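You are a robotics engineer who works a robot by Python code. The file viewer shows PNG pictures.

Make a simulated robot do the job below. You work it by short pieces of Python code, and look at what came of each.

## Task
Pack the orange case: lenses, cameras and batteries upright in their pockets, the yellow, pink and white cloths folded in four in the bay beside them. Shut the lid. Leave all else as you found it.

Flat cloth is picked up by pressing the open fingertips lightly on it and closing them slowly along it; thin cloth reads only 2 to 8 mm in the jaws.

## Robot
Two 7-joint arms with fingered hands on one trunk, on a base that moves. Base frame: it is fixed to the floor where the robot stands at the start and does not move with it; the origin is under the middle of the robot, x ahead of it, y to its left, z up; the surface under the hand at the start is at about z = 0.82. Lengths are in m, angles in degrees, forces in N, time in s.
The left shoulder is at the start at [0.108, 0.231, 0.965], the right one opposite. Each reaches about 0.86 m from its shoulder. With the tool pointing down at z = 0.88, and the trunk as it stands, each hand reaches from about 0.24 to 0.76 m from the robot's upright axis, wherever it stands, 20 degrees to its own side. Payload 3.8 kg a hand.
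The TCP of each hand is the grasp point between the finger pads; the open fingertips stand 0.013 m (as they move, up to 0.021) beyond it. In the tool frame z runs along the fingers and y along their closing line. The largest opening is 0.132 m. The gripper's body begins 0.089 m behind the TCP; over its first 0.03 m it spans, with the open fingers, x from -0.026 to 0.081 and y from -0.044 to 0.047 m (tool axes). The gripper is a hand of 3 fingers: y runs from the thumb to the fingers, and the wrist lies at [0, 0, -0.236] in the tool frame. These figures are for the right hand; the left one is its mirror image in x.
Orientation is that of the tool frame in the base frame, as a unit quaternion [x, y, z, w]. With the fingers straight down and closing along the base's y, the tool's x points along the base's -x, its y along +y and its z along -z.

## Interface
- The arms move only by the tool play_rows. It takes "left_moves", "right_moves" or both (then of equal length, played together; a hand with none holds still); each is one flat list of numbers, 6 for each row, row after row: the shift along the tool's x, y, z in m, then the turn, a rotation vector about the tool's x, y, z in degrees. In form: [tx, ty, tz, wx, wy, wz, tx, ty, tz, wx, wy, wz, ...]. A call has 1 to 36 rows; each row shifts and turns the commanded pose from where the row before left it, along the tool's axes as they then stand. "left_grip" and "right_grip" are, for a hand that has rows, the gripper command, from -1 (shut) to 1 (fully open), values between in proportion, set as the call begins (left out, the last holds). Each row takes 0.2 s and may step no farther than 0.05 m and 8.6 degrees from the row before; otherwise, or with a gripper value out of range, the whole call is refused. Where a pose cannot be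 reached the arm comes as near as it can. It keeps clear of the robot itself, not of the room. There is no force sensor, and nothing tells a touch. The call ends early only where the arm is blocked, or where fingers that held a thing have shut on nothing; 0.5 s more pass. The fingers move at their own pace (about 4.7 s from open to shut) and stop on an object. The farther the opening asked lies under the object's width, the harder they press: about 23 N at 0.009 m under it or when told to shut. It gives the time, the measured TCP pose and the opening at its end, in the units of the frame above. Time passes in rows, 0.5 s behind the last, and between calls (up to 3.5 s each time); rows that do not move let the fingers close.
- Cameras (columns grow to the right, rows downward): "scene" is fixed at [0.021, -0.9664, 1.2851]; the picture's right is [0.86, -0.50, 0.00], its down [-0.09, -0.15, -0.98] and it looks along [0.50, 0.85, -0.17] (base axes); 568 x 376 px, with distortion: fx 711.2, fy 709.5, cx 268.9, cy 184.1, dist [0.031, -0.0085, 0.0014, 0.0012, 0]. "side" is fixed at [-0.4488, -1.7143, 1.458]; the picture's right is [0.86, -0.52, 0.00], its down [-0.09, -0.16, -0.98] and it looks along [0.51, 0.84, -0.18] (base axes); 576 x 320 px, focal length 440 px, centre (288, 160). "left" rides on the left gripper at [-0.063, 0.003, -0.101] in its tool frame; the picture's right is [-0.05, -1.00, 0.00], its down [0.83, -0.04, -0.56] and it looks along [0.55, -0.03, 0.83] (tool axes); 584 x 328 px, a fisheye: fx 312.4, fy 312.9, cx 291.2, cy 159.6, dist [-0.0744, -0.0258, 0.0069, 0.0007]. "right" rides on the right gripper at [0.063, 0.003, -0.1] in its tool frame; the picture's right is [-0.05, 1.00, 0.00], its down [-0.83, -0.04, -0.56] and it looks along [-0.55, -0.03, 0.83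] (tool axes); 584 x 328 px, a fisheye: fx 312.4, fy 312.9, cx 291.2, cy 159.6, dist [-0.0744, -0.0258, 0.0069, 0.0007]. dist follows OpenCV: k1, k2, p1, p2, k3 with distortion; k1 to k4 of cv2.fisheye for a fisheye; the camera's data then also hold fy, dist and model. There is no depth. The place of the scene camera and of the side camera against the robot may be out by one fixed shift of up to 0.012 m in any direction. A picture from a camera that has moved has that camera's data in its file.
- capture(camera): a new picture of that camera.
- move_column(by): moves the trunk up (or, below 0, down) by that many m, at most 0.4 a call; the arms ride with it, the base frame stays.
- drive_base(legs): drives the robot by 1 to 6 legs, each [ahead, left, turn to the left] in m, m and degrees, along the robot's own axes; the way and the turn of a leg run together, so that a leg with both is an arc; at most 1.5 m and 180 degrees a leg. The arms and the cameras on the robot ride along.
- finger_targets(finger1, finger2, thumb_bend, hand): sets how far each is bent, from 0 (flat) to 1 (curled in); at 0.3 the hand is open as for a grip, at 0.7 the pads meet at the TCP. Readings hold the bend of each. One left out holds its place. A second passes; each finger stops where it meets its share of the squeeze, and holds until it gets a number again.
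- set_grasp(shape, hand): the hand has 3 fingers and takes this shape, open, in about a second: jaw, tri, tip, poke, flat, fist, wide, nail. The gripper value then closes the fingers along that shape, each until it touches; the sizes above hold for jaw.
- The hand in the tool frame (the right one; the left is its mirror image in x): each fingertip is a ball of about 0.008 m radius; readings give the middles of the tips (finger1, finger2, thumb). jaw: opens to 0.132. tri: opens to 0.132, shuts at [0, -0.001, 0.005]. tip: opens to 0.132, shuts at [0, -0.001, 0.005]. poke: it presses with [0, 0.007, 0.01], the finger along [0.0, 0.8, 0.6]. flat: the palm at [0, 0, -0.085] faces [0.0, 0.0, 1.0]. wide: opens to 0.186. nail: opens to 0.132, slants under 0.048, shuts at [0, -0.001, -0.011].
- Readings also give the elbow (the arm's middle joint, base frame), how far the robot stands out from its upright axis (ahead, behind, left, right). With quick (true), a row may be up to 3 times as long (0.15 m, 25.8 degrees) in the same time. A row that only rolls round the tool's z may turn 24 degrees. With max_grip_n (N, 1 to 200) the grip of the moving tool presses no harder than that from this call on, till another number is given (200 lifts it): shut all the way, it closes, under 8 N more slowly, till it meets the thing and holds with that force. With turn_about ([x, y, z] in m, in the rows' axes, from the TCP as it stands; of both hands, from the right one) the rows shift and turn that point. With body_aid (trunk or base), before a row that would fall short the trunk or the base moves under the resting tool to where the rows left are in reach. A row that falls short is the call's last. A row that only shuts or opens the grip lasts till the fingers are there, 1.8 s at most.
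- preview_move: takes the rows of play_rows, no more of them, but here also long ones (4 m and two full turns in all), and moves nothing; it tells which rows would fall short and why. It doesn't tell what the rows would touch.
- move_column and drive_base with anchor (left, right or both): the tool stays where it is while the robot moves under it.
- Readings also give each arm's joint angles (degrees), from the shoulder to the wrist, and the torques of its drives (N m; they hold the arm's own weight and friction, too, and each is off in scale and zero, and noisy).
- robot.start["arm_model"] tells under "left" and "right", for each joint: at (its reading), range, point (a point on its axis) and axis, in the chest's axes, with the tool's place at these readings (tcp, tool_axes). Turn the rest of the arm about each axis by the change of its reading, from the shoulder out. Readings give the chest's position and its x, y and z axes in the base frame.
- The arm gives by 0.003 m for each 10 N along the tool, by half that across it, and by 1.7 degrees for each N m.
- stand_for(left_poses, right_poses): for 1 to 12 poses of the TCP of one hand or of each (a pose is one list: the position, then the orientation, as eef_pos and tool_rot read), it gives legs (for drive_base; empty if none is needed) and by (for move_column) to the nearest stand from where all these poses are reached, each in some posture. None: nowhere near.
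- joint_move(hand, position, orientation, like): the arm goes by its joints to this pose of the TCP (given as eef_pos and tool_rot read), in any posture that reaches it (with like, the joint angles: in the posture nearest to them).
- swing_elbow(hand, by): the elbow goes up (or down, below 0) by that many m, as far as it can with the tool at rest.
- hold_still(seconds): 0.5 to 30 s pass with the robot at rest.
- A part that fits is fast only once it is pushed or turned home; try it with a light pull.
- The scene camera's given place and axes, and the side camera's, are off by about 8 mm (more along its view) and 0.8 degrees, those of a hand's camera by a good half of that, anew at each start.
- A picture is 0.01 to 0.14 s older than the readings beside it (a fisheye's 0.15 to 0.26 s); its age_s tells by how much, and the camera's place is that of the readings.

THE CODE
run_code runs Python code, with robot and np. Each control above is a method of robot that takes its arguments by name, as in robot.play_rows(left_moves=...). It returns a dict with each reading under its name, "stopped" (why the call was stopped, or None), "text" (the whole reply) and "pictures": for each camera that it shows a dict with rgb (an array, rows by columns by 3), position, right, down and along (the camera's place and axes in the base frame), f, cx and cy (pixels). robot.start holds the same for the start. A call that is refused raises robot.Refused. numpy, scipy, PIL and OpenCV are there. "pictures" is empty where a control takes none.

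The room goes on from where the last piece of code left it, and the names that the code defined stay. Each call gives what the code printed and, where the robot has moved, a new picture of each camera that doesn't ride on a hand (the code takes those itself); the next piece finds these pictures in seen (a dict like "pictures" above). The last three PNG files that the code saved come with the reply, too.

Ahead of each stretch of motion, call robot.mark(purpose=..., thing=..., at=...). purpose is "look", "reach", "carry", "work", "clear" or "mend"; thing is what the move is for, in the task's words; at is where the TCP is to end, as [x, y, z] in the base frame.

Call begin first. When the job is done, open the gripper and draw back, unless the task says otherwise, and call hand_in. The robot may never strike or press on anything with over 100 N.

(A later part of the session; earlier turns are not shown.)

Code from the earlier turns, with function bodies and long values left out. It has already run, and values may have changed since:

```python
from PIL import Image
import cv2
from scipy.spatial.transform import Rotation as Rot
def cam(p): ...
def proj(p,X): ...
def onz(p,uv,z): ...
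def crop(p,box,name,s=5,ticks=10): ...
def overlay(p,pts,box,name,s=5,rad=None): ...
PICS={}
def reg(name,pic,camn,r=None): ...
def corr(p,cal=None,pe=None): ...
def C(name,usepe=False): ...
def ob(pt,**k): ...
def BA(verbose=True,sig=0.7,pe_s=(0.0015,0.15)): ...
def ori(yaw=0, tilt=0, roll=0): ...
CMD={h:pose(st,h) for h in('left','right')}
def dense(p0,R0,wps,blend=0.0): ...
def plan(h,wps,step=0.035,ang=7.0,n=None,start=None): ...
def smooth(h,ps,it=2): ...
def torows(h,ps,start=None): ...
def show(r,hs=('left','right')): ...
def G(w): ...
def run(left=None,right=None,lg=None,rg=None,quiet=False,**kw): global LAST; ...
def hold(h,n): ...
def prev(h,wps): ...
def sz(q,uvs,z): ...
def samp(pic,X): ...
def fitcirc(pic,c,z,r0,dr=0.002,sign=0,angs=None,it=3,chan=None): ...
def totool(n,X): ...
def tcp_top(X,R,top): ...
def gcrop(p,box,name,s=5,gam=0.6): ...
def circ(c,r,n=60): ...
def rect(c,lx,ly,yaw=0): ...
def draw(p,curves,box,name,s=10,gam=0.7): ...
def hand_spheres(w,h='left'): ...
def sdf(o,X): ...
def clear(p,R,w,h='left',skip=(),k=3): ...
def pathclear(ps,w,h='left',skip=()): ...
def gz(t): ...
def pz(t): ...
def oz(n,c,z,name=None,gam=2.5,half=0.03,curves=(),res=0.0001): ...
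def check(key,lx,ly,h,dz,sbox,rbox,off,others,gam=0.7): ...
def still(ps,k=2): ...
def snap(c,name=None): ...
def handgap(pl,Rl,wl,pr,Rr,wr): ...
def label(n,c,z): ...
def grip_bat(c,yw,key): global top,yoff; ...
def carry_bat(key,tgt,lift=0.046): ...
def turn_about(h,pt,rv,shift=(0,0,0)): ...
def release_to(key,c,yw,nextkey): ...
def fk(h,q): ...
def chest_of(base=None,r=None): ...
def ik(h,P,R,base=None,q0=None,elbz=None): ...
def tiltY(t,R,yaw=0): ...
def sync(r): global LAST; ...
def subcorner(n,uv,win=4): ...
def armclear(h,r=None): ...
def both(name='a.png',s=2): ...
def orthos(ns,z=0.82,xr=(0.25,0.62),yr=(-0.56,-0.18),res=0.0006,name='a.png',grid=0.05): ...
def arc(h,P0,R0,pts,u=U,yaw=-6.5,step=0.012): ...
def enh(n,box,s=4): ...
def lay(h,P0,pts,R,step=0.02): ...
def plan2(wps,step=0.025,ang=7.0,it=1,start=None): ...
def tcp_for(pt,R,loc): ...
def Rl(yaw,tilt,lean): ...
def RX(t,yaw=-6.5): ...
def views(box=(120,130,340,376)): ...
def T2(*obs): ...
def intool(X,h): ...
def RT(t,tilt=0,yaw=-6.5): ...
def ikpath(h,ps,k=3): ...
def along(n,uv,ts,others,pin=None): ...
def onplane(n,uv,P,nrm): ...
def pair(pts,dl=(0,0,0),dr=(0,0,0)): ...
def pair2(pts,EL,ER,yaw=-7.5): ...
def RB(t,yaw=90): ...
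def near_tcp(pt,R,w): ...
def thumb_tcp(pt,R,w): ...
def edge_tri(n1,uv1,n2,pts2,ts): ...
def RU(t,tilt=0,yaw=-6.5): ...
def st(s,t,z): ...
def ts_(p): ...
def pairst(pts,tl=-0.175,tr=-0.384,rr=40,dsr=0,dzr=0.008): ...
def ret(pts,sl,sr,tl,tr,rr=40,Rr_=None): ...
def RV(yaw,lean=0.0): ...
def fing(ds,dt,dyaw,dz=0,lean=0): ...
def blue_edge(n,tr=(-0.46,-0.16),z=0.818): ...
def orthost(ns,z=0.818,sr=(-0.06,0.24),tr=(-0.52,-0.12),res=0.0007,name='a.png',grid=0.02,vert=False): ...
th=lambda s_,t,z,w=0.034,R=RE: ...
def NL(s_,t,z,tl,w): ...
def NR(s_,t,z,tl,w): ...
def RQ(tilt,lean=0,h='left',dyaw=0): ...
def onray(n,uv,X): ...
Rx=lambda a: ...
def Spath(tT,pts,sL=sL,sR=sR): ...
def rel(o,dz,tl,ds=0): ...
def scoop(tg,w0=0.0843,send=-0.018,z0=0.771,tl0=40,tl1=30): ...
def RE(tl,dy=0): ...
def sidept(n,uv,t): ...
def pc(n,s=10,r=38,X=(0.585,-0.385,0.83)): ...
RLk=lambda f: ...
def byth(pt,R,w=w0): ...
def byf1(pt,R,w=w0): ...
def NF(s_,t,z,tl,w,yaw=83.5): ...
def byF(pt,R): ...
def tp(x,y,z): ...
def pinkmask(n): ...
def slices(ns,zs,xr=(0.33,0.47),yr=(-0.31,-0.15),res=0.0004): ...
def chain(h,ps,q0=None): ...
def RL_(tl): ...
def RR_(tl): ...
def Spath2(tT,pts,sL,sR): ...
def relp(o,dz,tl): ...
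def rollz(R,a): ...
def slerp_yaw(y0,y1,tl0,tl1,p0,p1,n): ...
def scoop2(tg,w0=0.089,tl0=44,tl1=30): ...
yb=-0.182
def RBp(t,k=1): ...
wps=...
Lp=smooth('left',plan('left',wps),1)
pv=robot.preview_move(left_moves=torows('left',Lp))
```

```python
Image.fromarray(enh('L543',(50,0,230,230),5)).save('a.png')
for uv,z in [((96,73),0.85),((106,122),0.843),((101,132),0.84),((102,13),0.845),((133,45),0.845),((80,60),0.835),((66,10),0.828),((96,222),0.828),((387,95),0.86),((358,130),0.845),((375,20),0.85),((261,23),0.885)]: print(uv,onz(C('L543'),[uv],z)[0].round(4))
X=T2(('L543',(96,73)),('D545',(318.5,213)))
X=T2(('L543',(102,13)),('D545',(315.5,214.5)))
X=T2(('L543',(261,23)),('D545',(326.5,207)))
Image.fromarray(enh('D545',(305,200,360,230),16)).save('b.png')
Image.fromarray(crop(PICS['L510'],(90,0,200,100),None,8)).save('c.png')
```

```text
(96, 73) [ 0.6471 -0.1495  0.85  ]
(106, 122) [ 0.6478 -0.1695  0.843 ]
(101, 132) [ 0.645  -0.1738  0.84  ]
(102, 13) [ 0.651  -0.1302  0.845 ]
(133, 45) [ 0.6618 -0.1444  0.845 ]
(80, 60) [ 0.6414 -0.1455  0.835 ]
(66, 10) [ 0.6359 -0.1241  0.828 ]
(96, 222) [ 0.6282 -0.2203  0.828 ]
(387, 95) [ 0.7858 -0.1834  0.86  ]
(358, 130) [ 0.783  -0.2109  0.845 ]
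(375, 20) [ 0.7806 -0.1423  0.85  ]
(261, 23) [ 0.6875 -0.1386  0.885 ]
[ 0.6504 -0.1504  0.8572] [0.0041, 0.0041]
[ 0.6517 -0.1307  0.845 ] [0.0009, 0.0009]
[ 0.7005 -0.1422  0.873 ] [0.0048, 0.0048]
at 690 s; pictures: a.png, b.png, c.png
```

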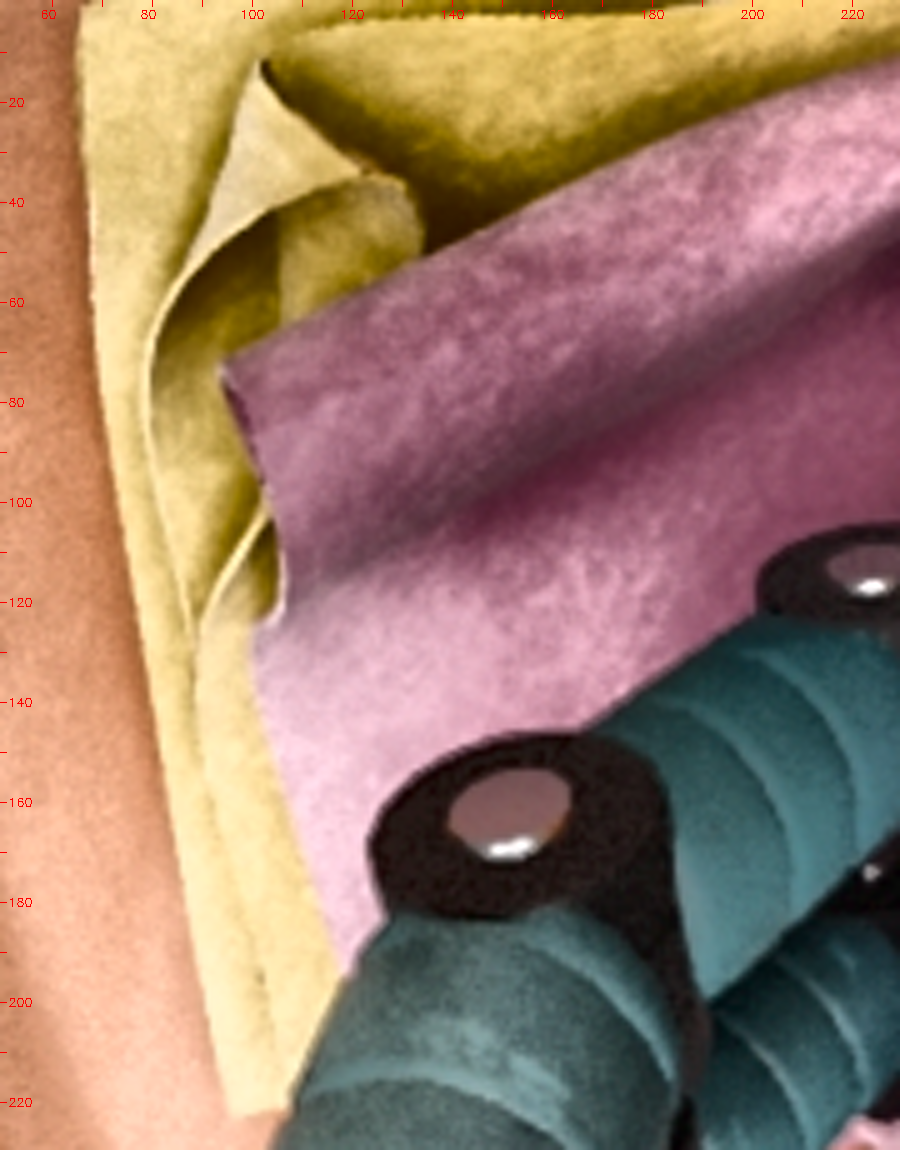

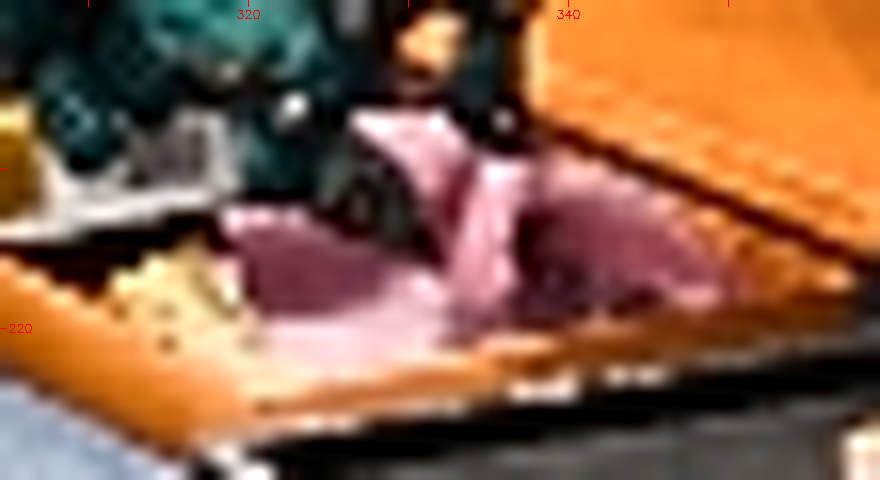

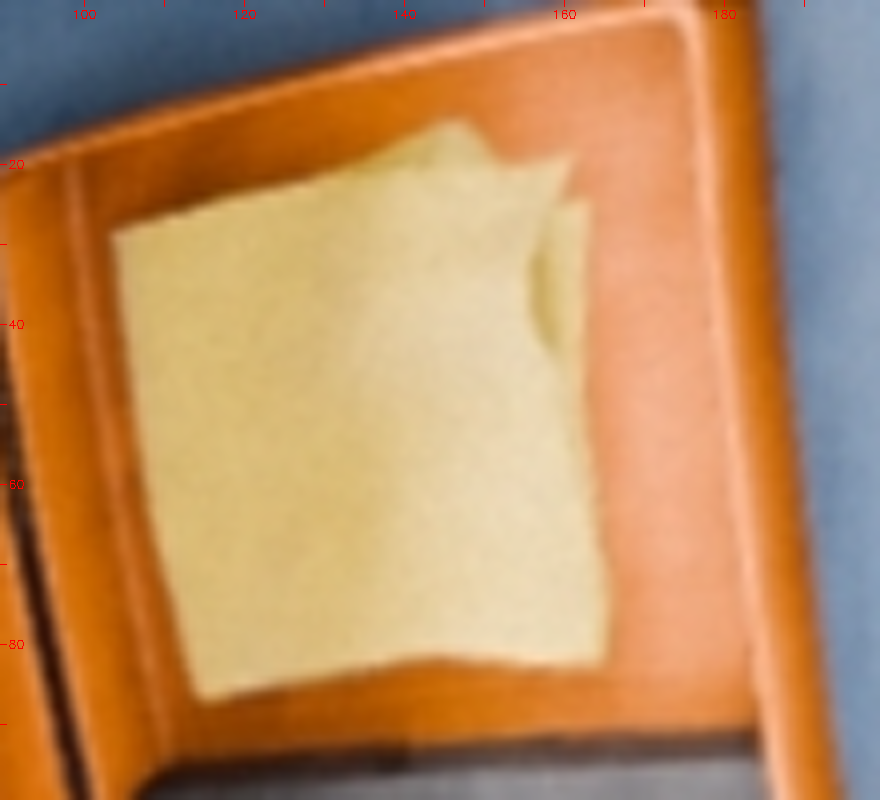

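```python
for uv,z in [((133,60),0.83),((143,145),0.828),((367,100),0.835),((364,150),0.835),((383,48),0.855),((265,11),0.865)]: print(uv,onz(C('L418'),[uv],z)[0].round(4))
print('final yellow',[onz(C('L420'),[uv],0.832)[0].round(4) for uv in [(357,5),(338,96),(222,5),(210,88)]])
for z in (0.84,0.85,0.86,0.87,0.88): print(z,onz(C('L543'),[(358,130)],z)[0].round(4),onz(C('L543'),[(387,95)],z)[0].round(4),proj(C('D545'),onz(C('L543'),[(358,130)],z)[0]).round(1),proj(C('D545'),onz(C('L543'),[(387,95)],z)[0]).round(1),proj(C('R544'),onz(C('L543'),[(358,130)],z)[0]).round(1))
for uv in [(350,218),(346,214),(340,210)]:
    print(uv,[onz(C('D545'),[uv],z)[0].round(3) for z in (0.845,0.855,0.865)])
Image.fromarray(enh('R544',(350,205,430,275),12)).save('a.png')
Image.fromarray(np.hstack([enh('D419',(305,200,360,230),14),enh('D545',(305,200,360,230),14)])).save('b.png')
```

```text
(133, 60) [ 0.6364 -0.1463  0.83  ]
(143, 145) [ 0.6348 -0.181   0.828 ]
(367, 100) [ 0.7597 -0.1912  0.835 ]
(364, 150) [ 0.7655 -0.2283  0.835 ]
(383, 48) [ 0.7392 -0.152   0.855 ]
(265, 11) [ 0.6676 -0.1319  0.865 ]
final yellow [array([ 0.7577, -0.1573,  0.832 ]), array([ 0.7594, -0.2509,  0.832 ]), array([ 0.6321, -0.1673,  0.832 ]), array([ 0.6284, -0.2303,  0.832 ])]
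0.84 [ 0.7895 -0.2147  0.84  ] [ 0.817  -0.1953  0.84  ] [[350.8 215.6]] [[352.8 213.5]] [[375.1 246.3]]
0.85 [ 0.7765 -0.207   0.85  ] [ 0.8014 -0.1893  0.85  ] [[347.5 213.5]] [[349.4 211.6]] [[382.2 247.3]]
0.86 [ 0.7634 -0.1993  0.86  ] [ 0.7858 -0.1834  0.86  ] [[344.2 211.4]] [[345.9 209.7]] [[389.6 248.2]]
0.87 [ 0.7503 -0.1916  0.87  ] [ 0.7703 -0.1775  0.87  ] [[340.9 209.3]] [[342.5 207.8]] [[397.  249.1]]
0.88 [ 0.7372 -0.1839  0.88  ] [ 0.7547 -0.1716  0.88  ] [[337.7 207.2]] [[339.  205.9]] [[404.7 250. ]]
(350, 218) [array([ 0.754, -0.253,  0.845]), array([ 0.734, -0.276,  0.855]), array([ 0.715, -0.3  ,  0.865])]
(346, 214) [array([ 0.775, -0.198,  0.845]), array([ 0.755, -0.222,  0.855]), array([ 0.735, -0.247,  0.865])]
(340, 210) [array([ 0.79 , -0.134,  0.845]), array([ 0.77 , -0.16 ,  0.855]), array([ 0.75 , -0.186,  0.865])]
at 690 s; pictures: a.png, b.png
```

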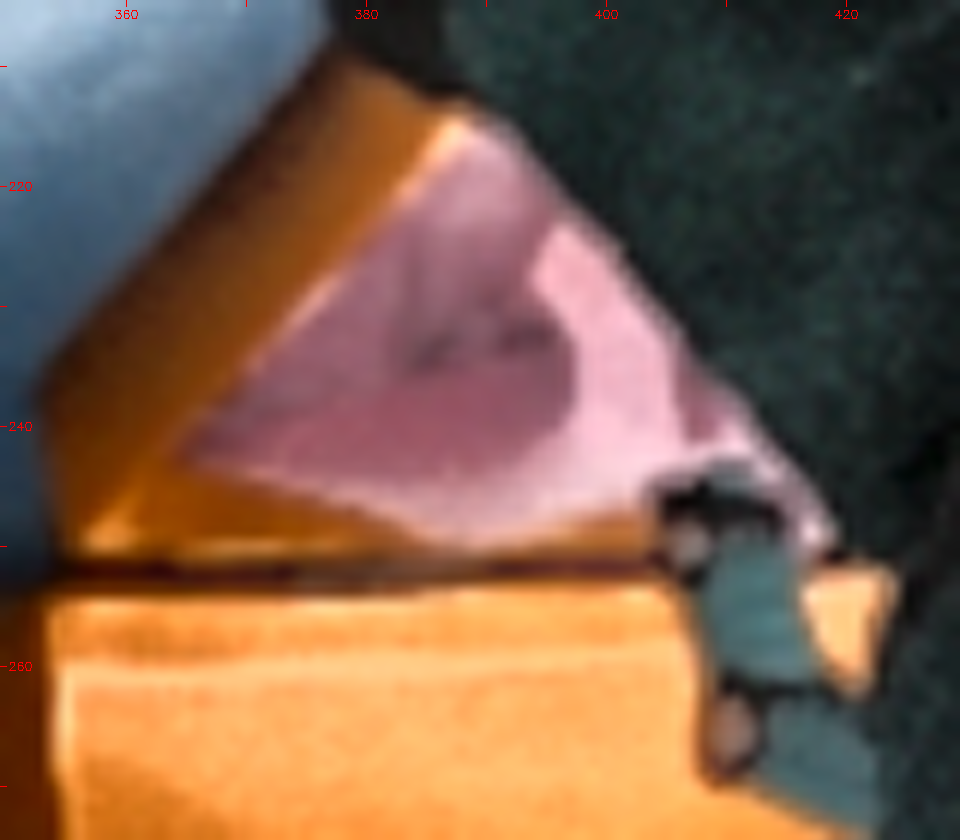

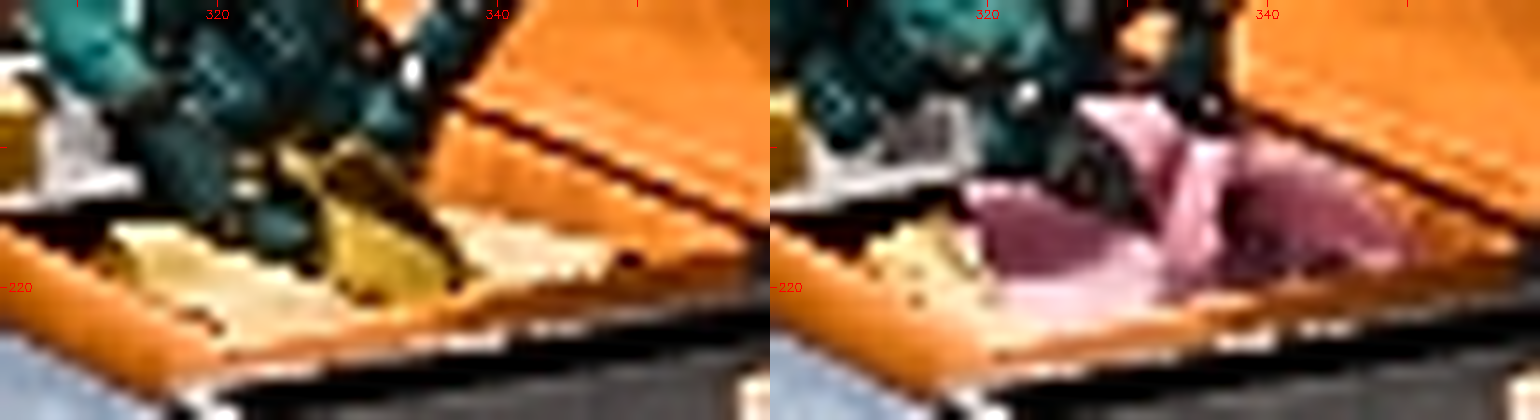

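```python
wps=[((0.701,-0.190,0.866),RBp(38,0.5),0.009),((0.693,-0.190,0.867),RBp(38,0.5),0.009)]
Lp=plan('left',wps)
r=run(left=still(Lp,2),lg=-1)
nl,nr=both(); d=snap('side'); Image.fromarray(np.hstack([enh(d,(305,200,360,230),14)[:420],cv2.resize(enh(nr,(350,205,430,275),6),(480,420))])).save('b.png')
```

```text
left pos [ 0.6923 -0.1891  0.8675] err mm [-0.7  0.9  0.5] deg 0.3 w 0.0 bend [0.71, 0.71, 0.7] elb [0.326, -0.0168, 1.1438] q [120.3, 40.4, -108.7, 58.6, 78.6, -48.7, -115.3]
t 690.7 stopped None chest [-0.0728, -0.2523, 1.0923] base [-0.1091, -0.2449, -8.0]
pic L546
pic R547
pic D548
at 691 s; pictures: scene, side, a.png, b.png
```

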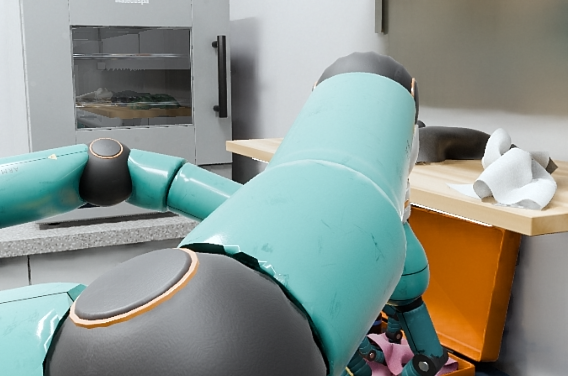

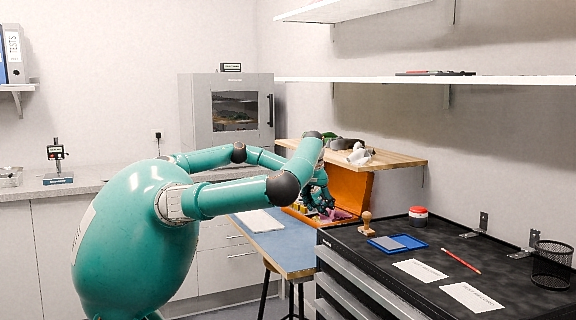

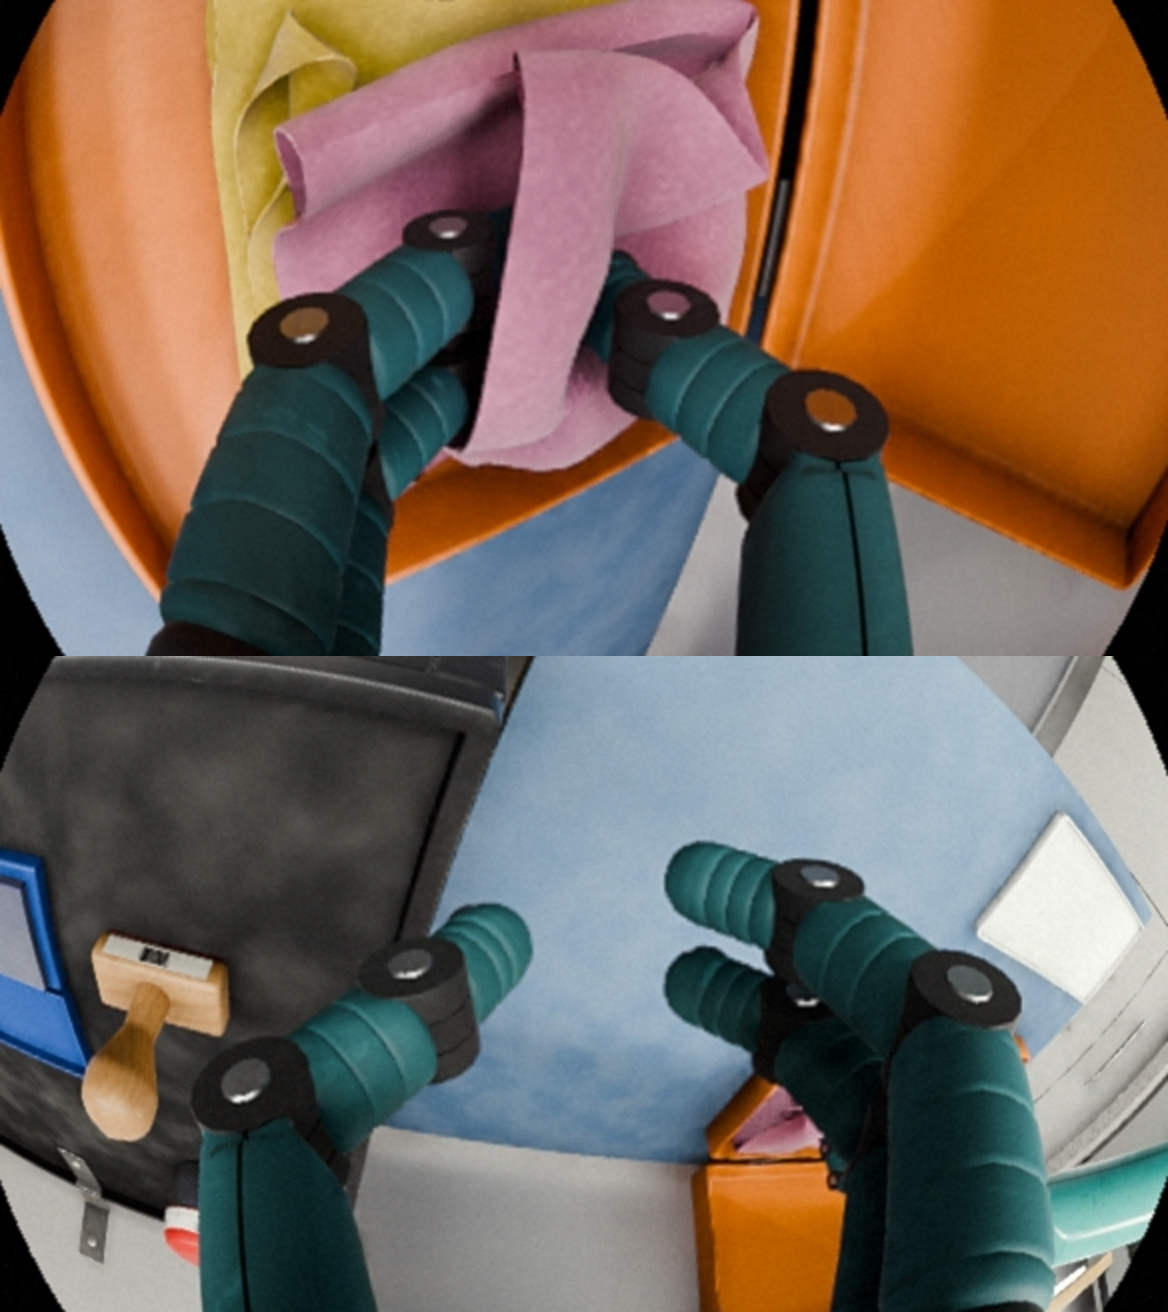

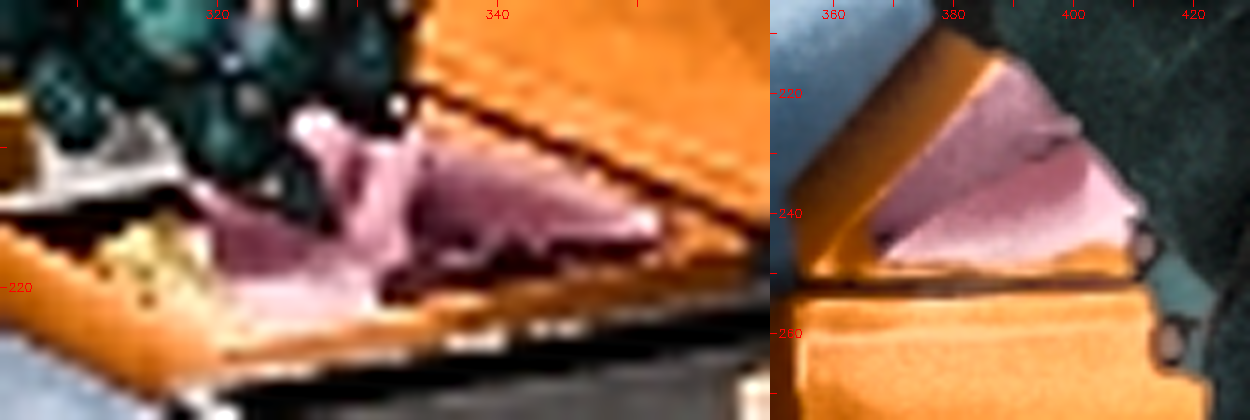

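```python
wps=[((0.681,-0.187,0.869),RBp(37,0.3),0.012),((0.662,-0.185,0.877),RBp(35,0),0.021),((0.640,-0.185,0.900),RB(33,89),0.017),((0.612,-0.2,0.955),RB(33,96),0.033)]
Lp=hold('left',4)+plan('left',wps)
print(pathclear(Lp,0.024,'left'))
robot.mark(purpose='clear',thing='pink cloth',at=list(map(float,Lp[-1][0])))
r=run(left=still(Lp,3),lg=G(0.024))
nl,nr=both(); d=snap('side'); Image.fromarray(np.hstack([enh(d,(305,200,360,230),14)[:420],cv2.resize(enh(nr,(350,205,430,275),6),(480,420))])).save('b.png')
```

```text
[('wallF', 20.4), ('table', 24.4), ('shelf', 25.4), ('wallR', 56.0)]
left pos [ 0.6106 -0.1998  0.956 ] err mm [-1.4  0.2  1. ] deg 0.1 w 0.0238 bend [0.63, 0.63, 0.63] elb [0.3023, 0.033, 1.2169] q [132.1, 52.1, -105.7, 81.2, 83.9, -59.7, -104.3]
t 694.3 stopped None chest [-0.0728, -0.2523, 1.0917] base [-0.1091, -0.2448, -8.0]
pic L549
pic R550
pic D551
at 694 s; pictures: scene, side, a.png, b.png
```

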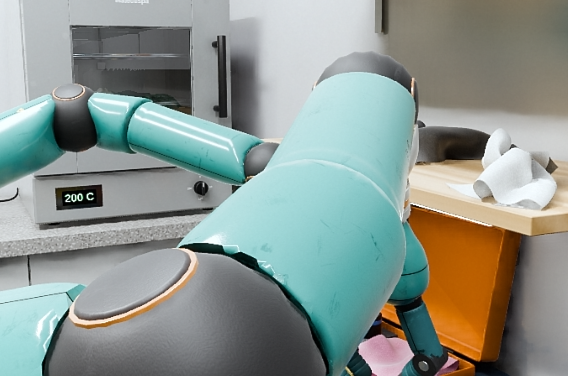

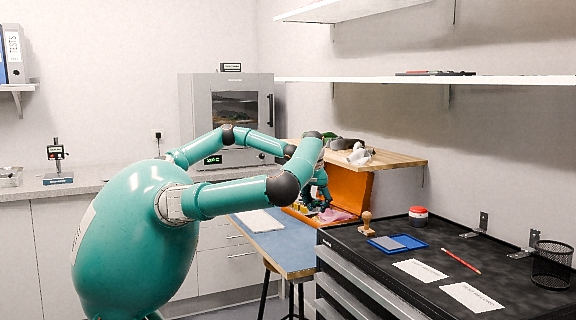

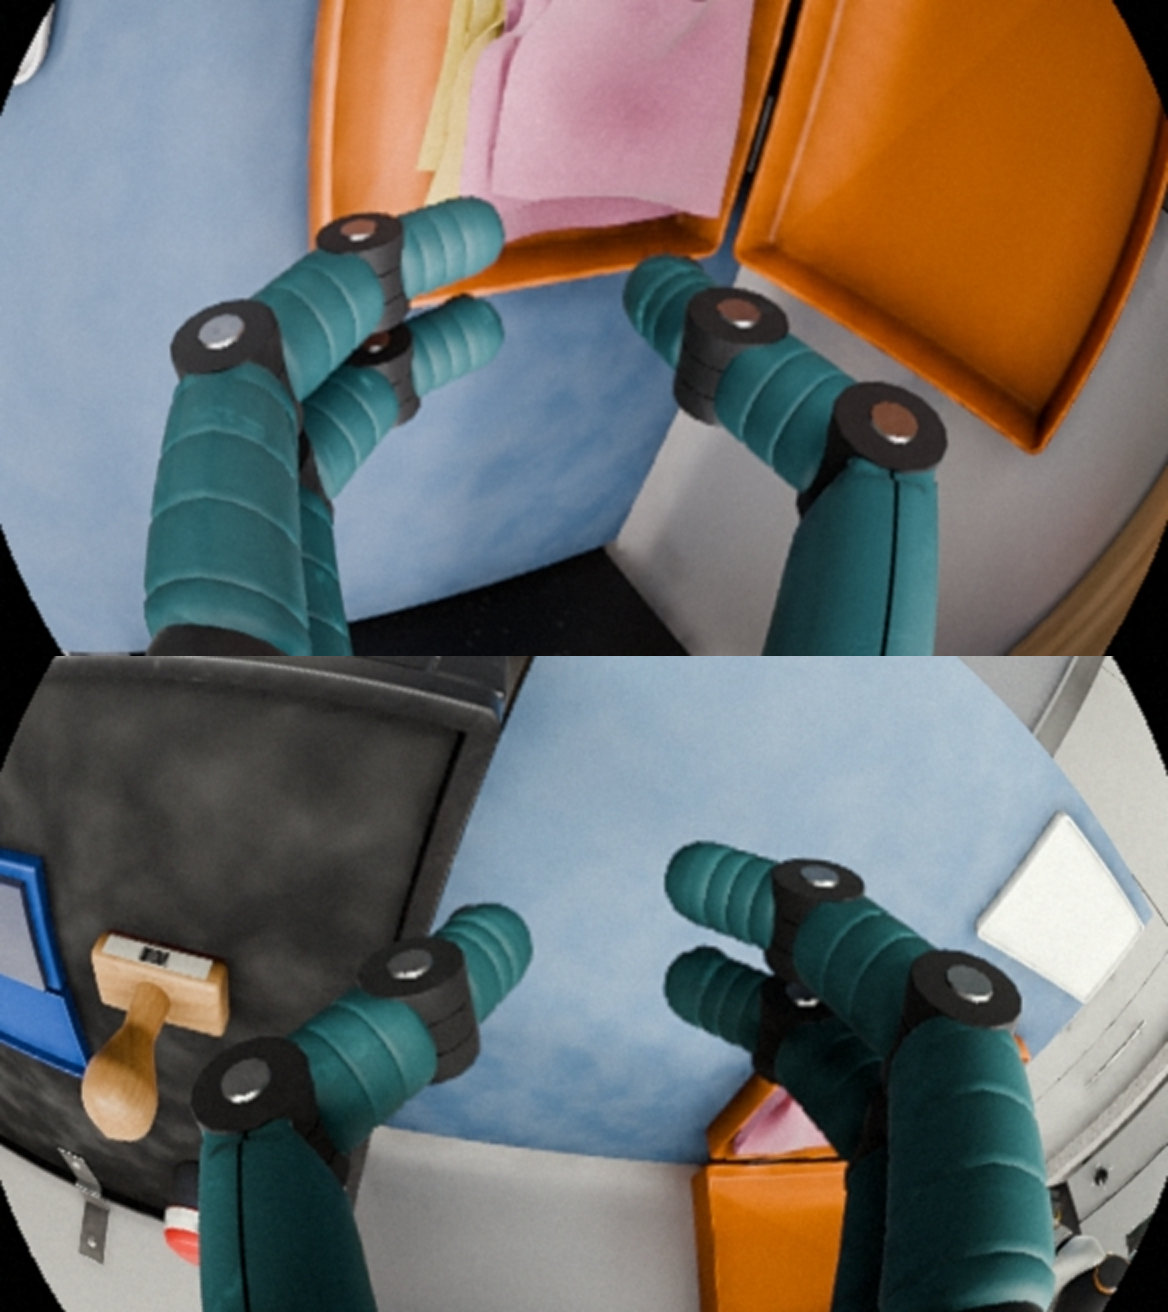

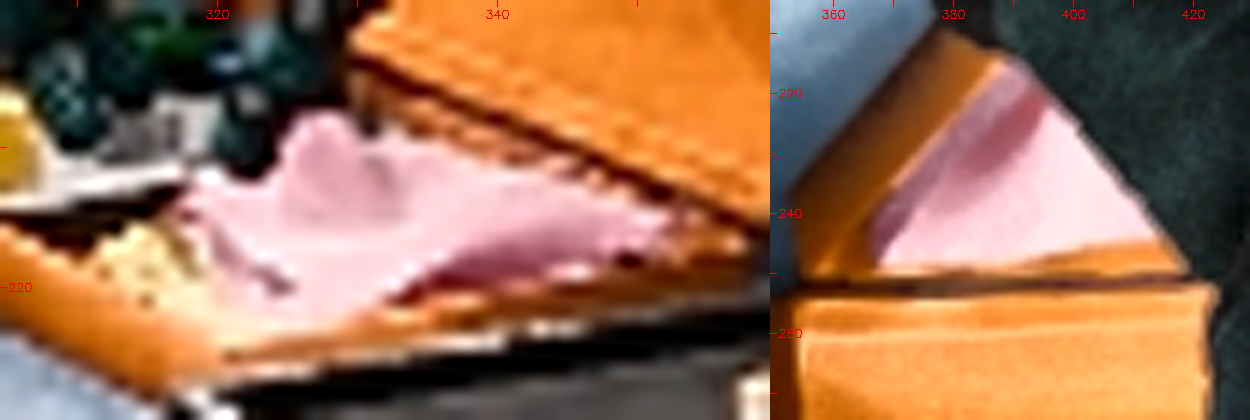

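```python
Lp=plan('left',[((0.60,-0.135,0.975),RB(36,96),0.025)])
print(pathclear(Lp,0.024,'left'))
robot.mark(purpose='clear',thing='pink cloth',at=list(map(float,Lp[-1][0])))
r=run(left=still(Lp,2))
nl=snap('left'); Image.fromarray(enh(nl,(170,0,430,150),6)).save('a.png')
s=snap('scene'); Image.fromarray(enh(s,(340,310,480,376),8)).save('b.png')
orthos([nl],0.85,(0.58,0.80),(-0.29,-0.08),0.0003,'c.png',0.02)
```

```text
[('shelf', 27.0), ('wallF', 81.7), ('items', 84.4), ('wallR', 109.8)]
left pos [ 0.5986 -0.1354  0.9747] err mm [-1.4 -0.4 -0.3] deg 0.2 w 0.0238 bend [0.63, 0.63, 0.63] elb [0.277, 0.0949, 1.2309] q [134.1, 64.1, -107.5, 92.6, 79.2, -57.8, -103.2]
t 695.5 stopped None chest [-0.0727, -0.2524, 1.0927] base [-0.1091, -0.2449, -8.0]
pic L552
pic S553
at 696 s; pictures: scene, side, a.png, b.png, c.png
```

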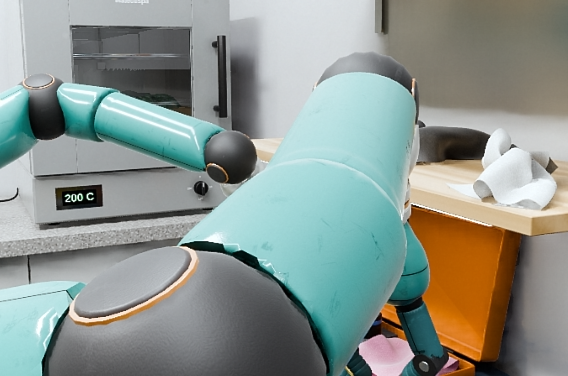

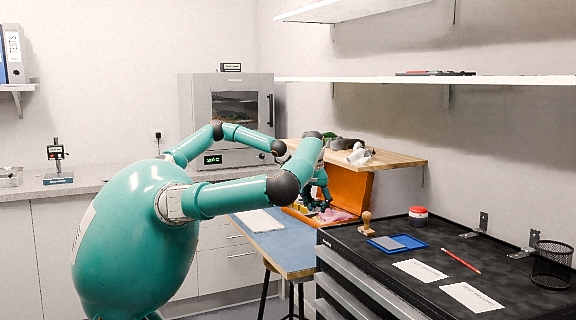

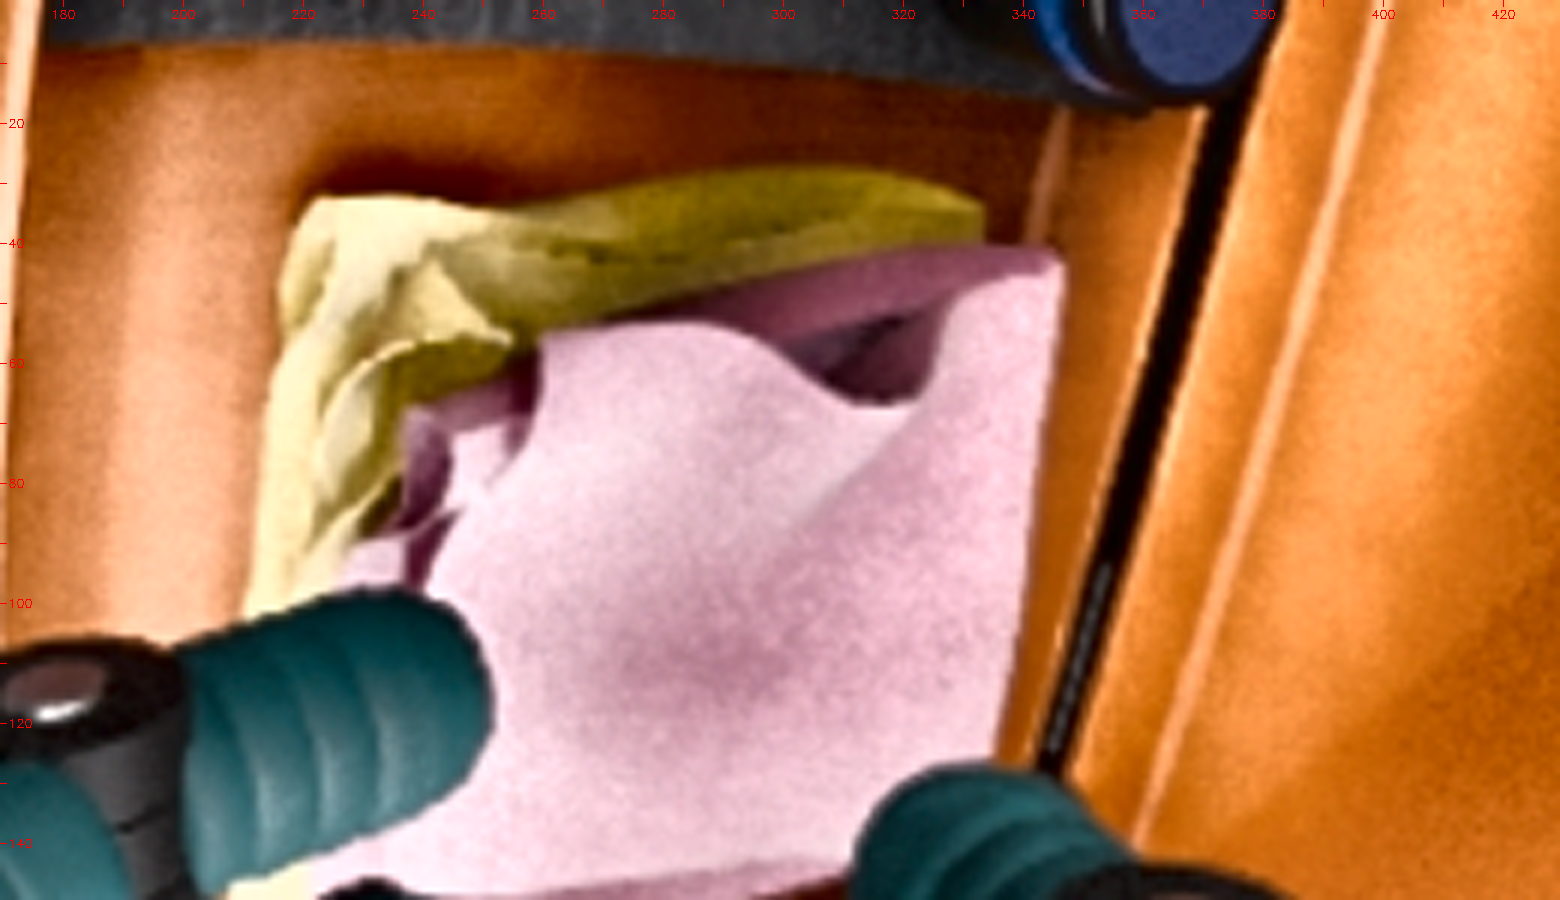

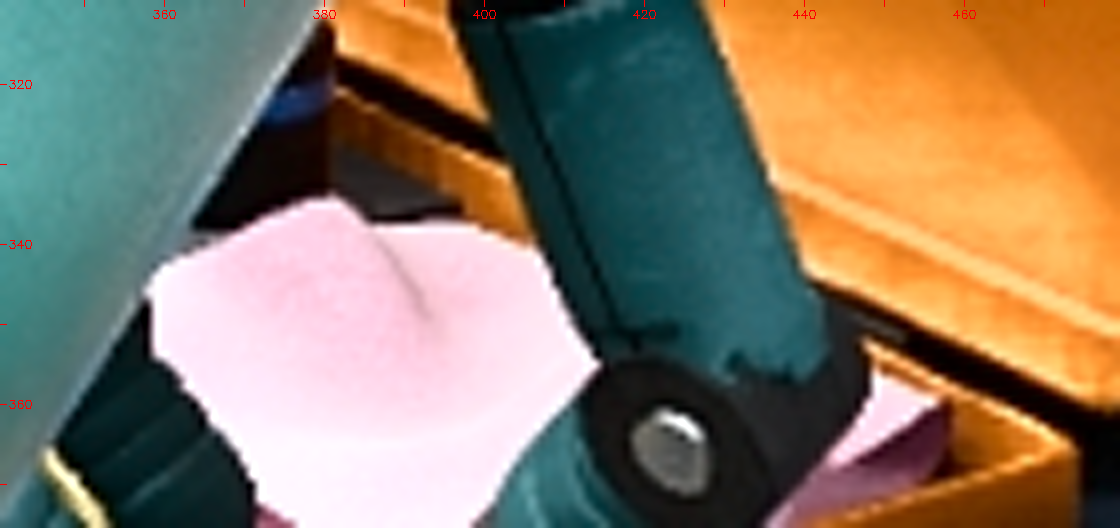

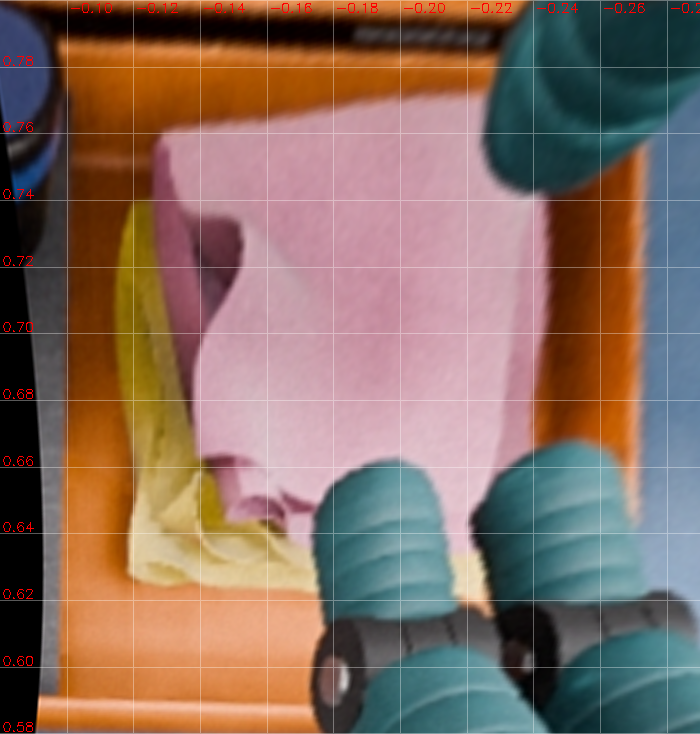

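```python
pk=T2(('L552',(316,67)),('S553',(381,334)))
cn=T2(('L552',(260,55)),('S553',(358,346)))
cr=T2(('L552',(347,43)),('S553',(397,337)))
fr=T2(('L549',(358,108)),('S553',(458,360)))
for uv in [(285,53),(300,59),(324,62),(328,50)]:
    edge_tri('L552',uv,'S553',[(358,346),(366,339),(375,335),(381,334),(386,338),(397,337),(406,341)],np.arange(0.1,0.3,0.001))
X=T2(('L552',(241,97)),('L549',(252,22)))
X=T2(('L552',(237,67)),('D551',(317.5,213)))
X=T2(('L552',(241,43)),('D551',(315.5,215)))
Image.fromarray(enh('L549',(190,0,400,130),7)).save('a.png')
```

```text
[ 0.7092 -0.1456  0.8712] [0.0027, 0.0027]
[ 0.6655 -0.1393  0.8572] [0.0061, 0.0061]
[ 0.7595 -0.1279  0.8514] [0.0007, 0.0007]
[ 0.77   -0.2491  0.8542] [0.0008, 0.0008]
(285, 53) [ 0.68   -0.1347  0.86  ] px 0.1 [360. 344.]
(300, 59) [ 0.69   -0.1378  0.8677] px 0.2 [367. 338.]
(324, 62) [ 0.7146 -0.1404  0.8701] px 0.1 [380. 334.]
(328, 50) [ 0.7208 -0.1308  0.8656] px 0.0 [379. 334.]
[ 0.6413 -0.1677  0.8627] [0.0013, 0.0013]
[ 0.6463 -0.1483  0.8548] [0.005, 0.005]
[ 0.651  -0.1308  0.8419] [0.0017, 0.0017]
at 696 s; pictures: a.png
```

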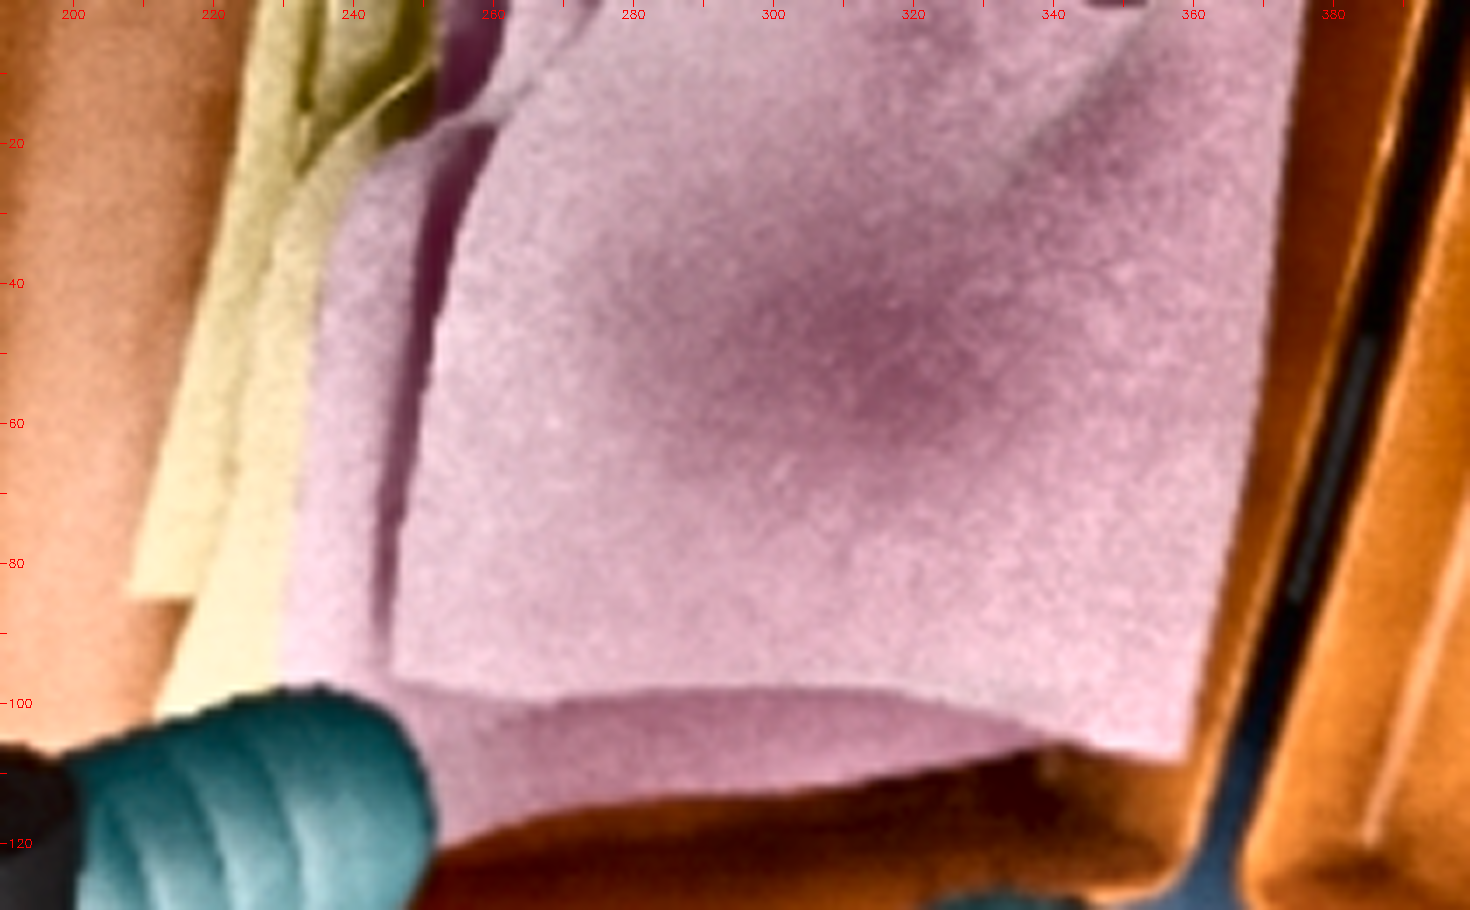

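```python
Rs=RB(37,90)
def ftip(x,y,z,R=Rs,w=0.024): return (tcp_for([x,y,z],R,[0,w/2+0.008,0.005]),R)
wps=[ftip(0.675,-0.160,0.915)+(0.03,),ftip(0.692,-0.166,0.884)+(0.018,),ftip(0.692,-0.166,0.864)+(0.007,),ftip(0.672,-0.153,0.863)+(0.006,),ftip(0.669,-0.152,0.885)+(0.011,),(np.array([0.60,-0.135,0.975]),RB(36,96),0.03)]
Lp=plan('left',wps)
print(len(Lp),pathclear(Lp,0.024,'left'))
pv=robot.preview_move(left_moves=torows('left',Lp)); print(pv['text'][:60])
if pv['text'].startswith('every row'):
    robot.mark(purpose='mend',thing='pink cloth: smooth the buckle',at=list(map(float,wps[3][0])))
    r=run(left=still(Lp,2))
    nl=snap('left'); Image.fromarray(enh(nl,(170,0,430,150),6)).save('a.png')
    s=snap('scene'); Image.fromarray(enh(s,(340,310,480,376),8)).save('b.png')
    orthos([nl],0.85,(0.58,0.80),(-0.29,-0.08),0.0003,'c.png',0.02)
```

```text
20 [('shelf', -5.5), ('wallF', 32.8), ('table', 36.8), ('foam', 37.5)]
every row is in reach
left fingertips at the last pose, as n
STOPPED t: 697.0
left_eef_pos: [0.6841, -0.1597, 0.9297]
left_tool_rot: [-0.67, 0.672, -0.226, 0.218]
left_grip_width: 0.0238
left_shape: jaw
left_bend: [0.63, 0.63, 0.63]
left_fingertips: [[-0.012, 0.0205, 0.005], [0.0124, 0.0201, 0.0047], [-0.0004, -0.0218, 0.0039]]
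left_joint angles: [125.2, 49.3, -106.3, 65.1, 84.5, -51.2, -121.8]
left_joint torques: [27.01, 4.37, 5.5, -4.0, -0.31, 0.41, 0.0]
left_elbow: [0.315, 0.0251, 1.1811]
right_eef_pos: [0.3699, -0.5344, 1.0313]
right_tool_rot: [-0.158, 0.98, 0.064, 0.098]
right_grip_width: 0.0245
right_shape: jaw
right_bend: [0.63, 0.62, 0.63]
right_fingertips: [[0.0119, 0.02, 0.0052], [-0.0119, 0.0215, 0.0035], [-0.0001, -0.0213, 0.0041]]
right_joint angles: [112.6, 80.3, -61.5, 104.4, 106.3, -90.8, -62.7]
right_joint torques: [12.37, 3.31, 6.43, -0.86, -0.05, 0.21, -0.08]
right_elbow: [0.1092, -0.7569, 1.1789]
left joints allow a turn about the tool's z of: [50.0, -300.0]
trunk travel left (down, up): [-0.392, 0.09]
robot x, y, heading: [-0.1092, -0.2448, -8.0]
stands out: [0.8, 0.28, 0.41, 0.54]
chest position: [-0.0731, -0.252, 1.0922]
chest axes: [[0.8993, -0.1229, -0.4197], [0.1353, 0.9908, -0.0001], [0.4159, -0.0567, 0.9077]]
stopped in row 6 (left hand): the arm was blocked; the commanded pose is now the measured one
left pos [ 0.6841 -0.1597  0.9297] err mm [0. 0. 0.] deg 0.0 w 0.0238 bend [0.63, 0.63, 0.63] elb [0.315, 0.0251, 1.1811] q [125.2, 49.3, -106.3, 65.1, 84.5, -51.2, -121.8]
t 697.0 stopped stopped in row 6 (left hand): the arm was blocked; the commanded pose is now the measured one chest [-0.0731, -0.252, 1.0922] base [-0.1092, -0.2448, -8.0]
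pic L554
pic S555
at 697 s; pictures: scene, side, a.png, b.png, c.png
```

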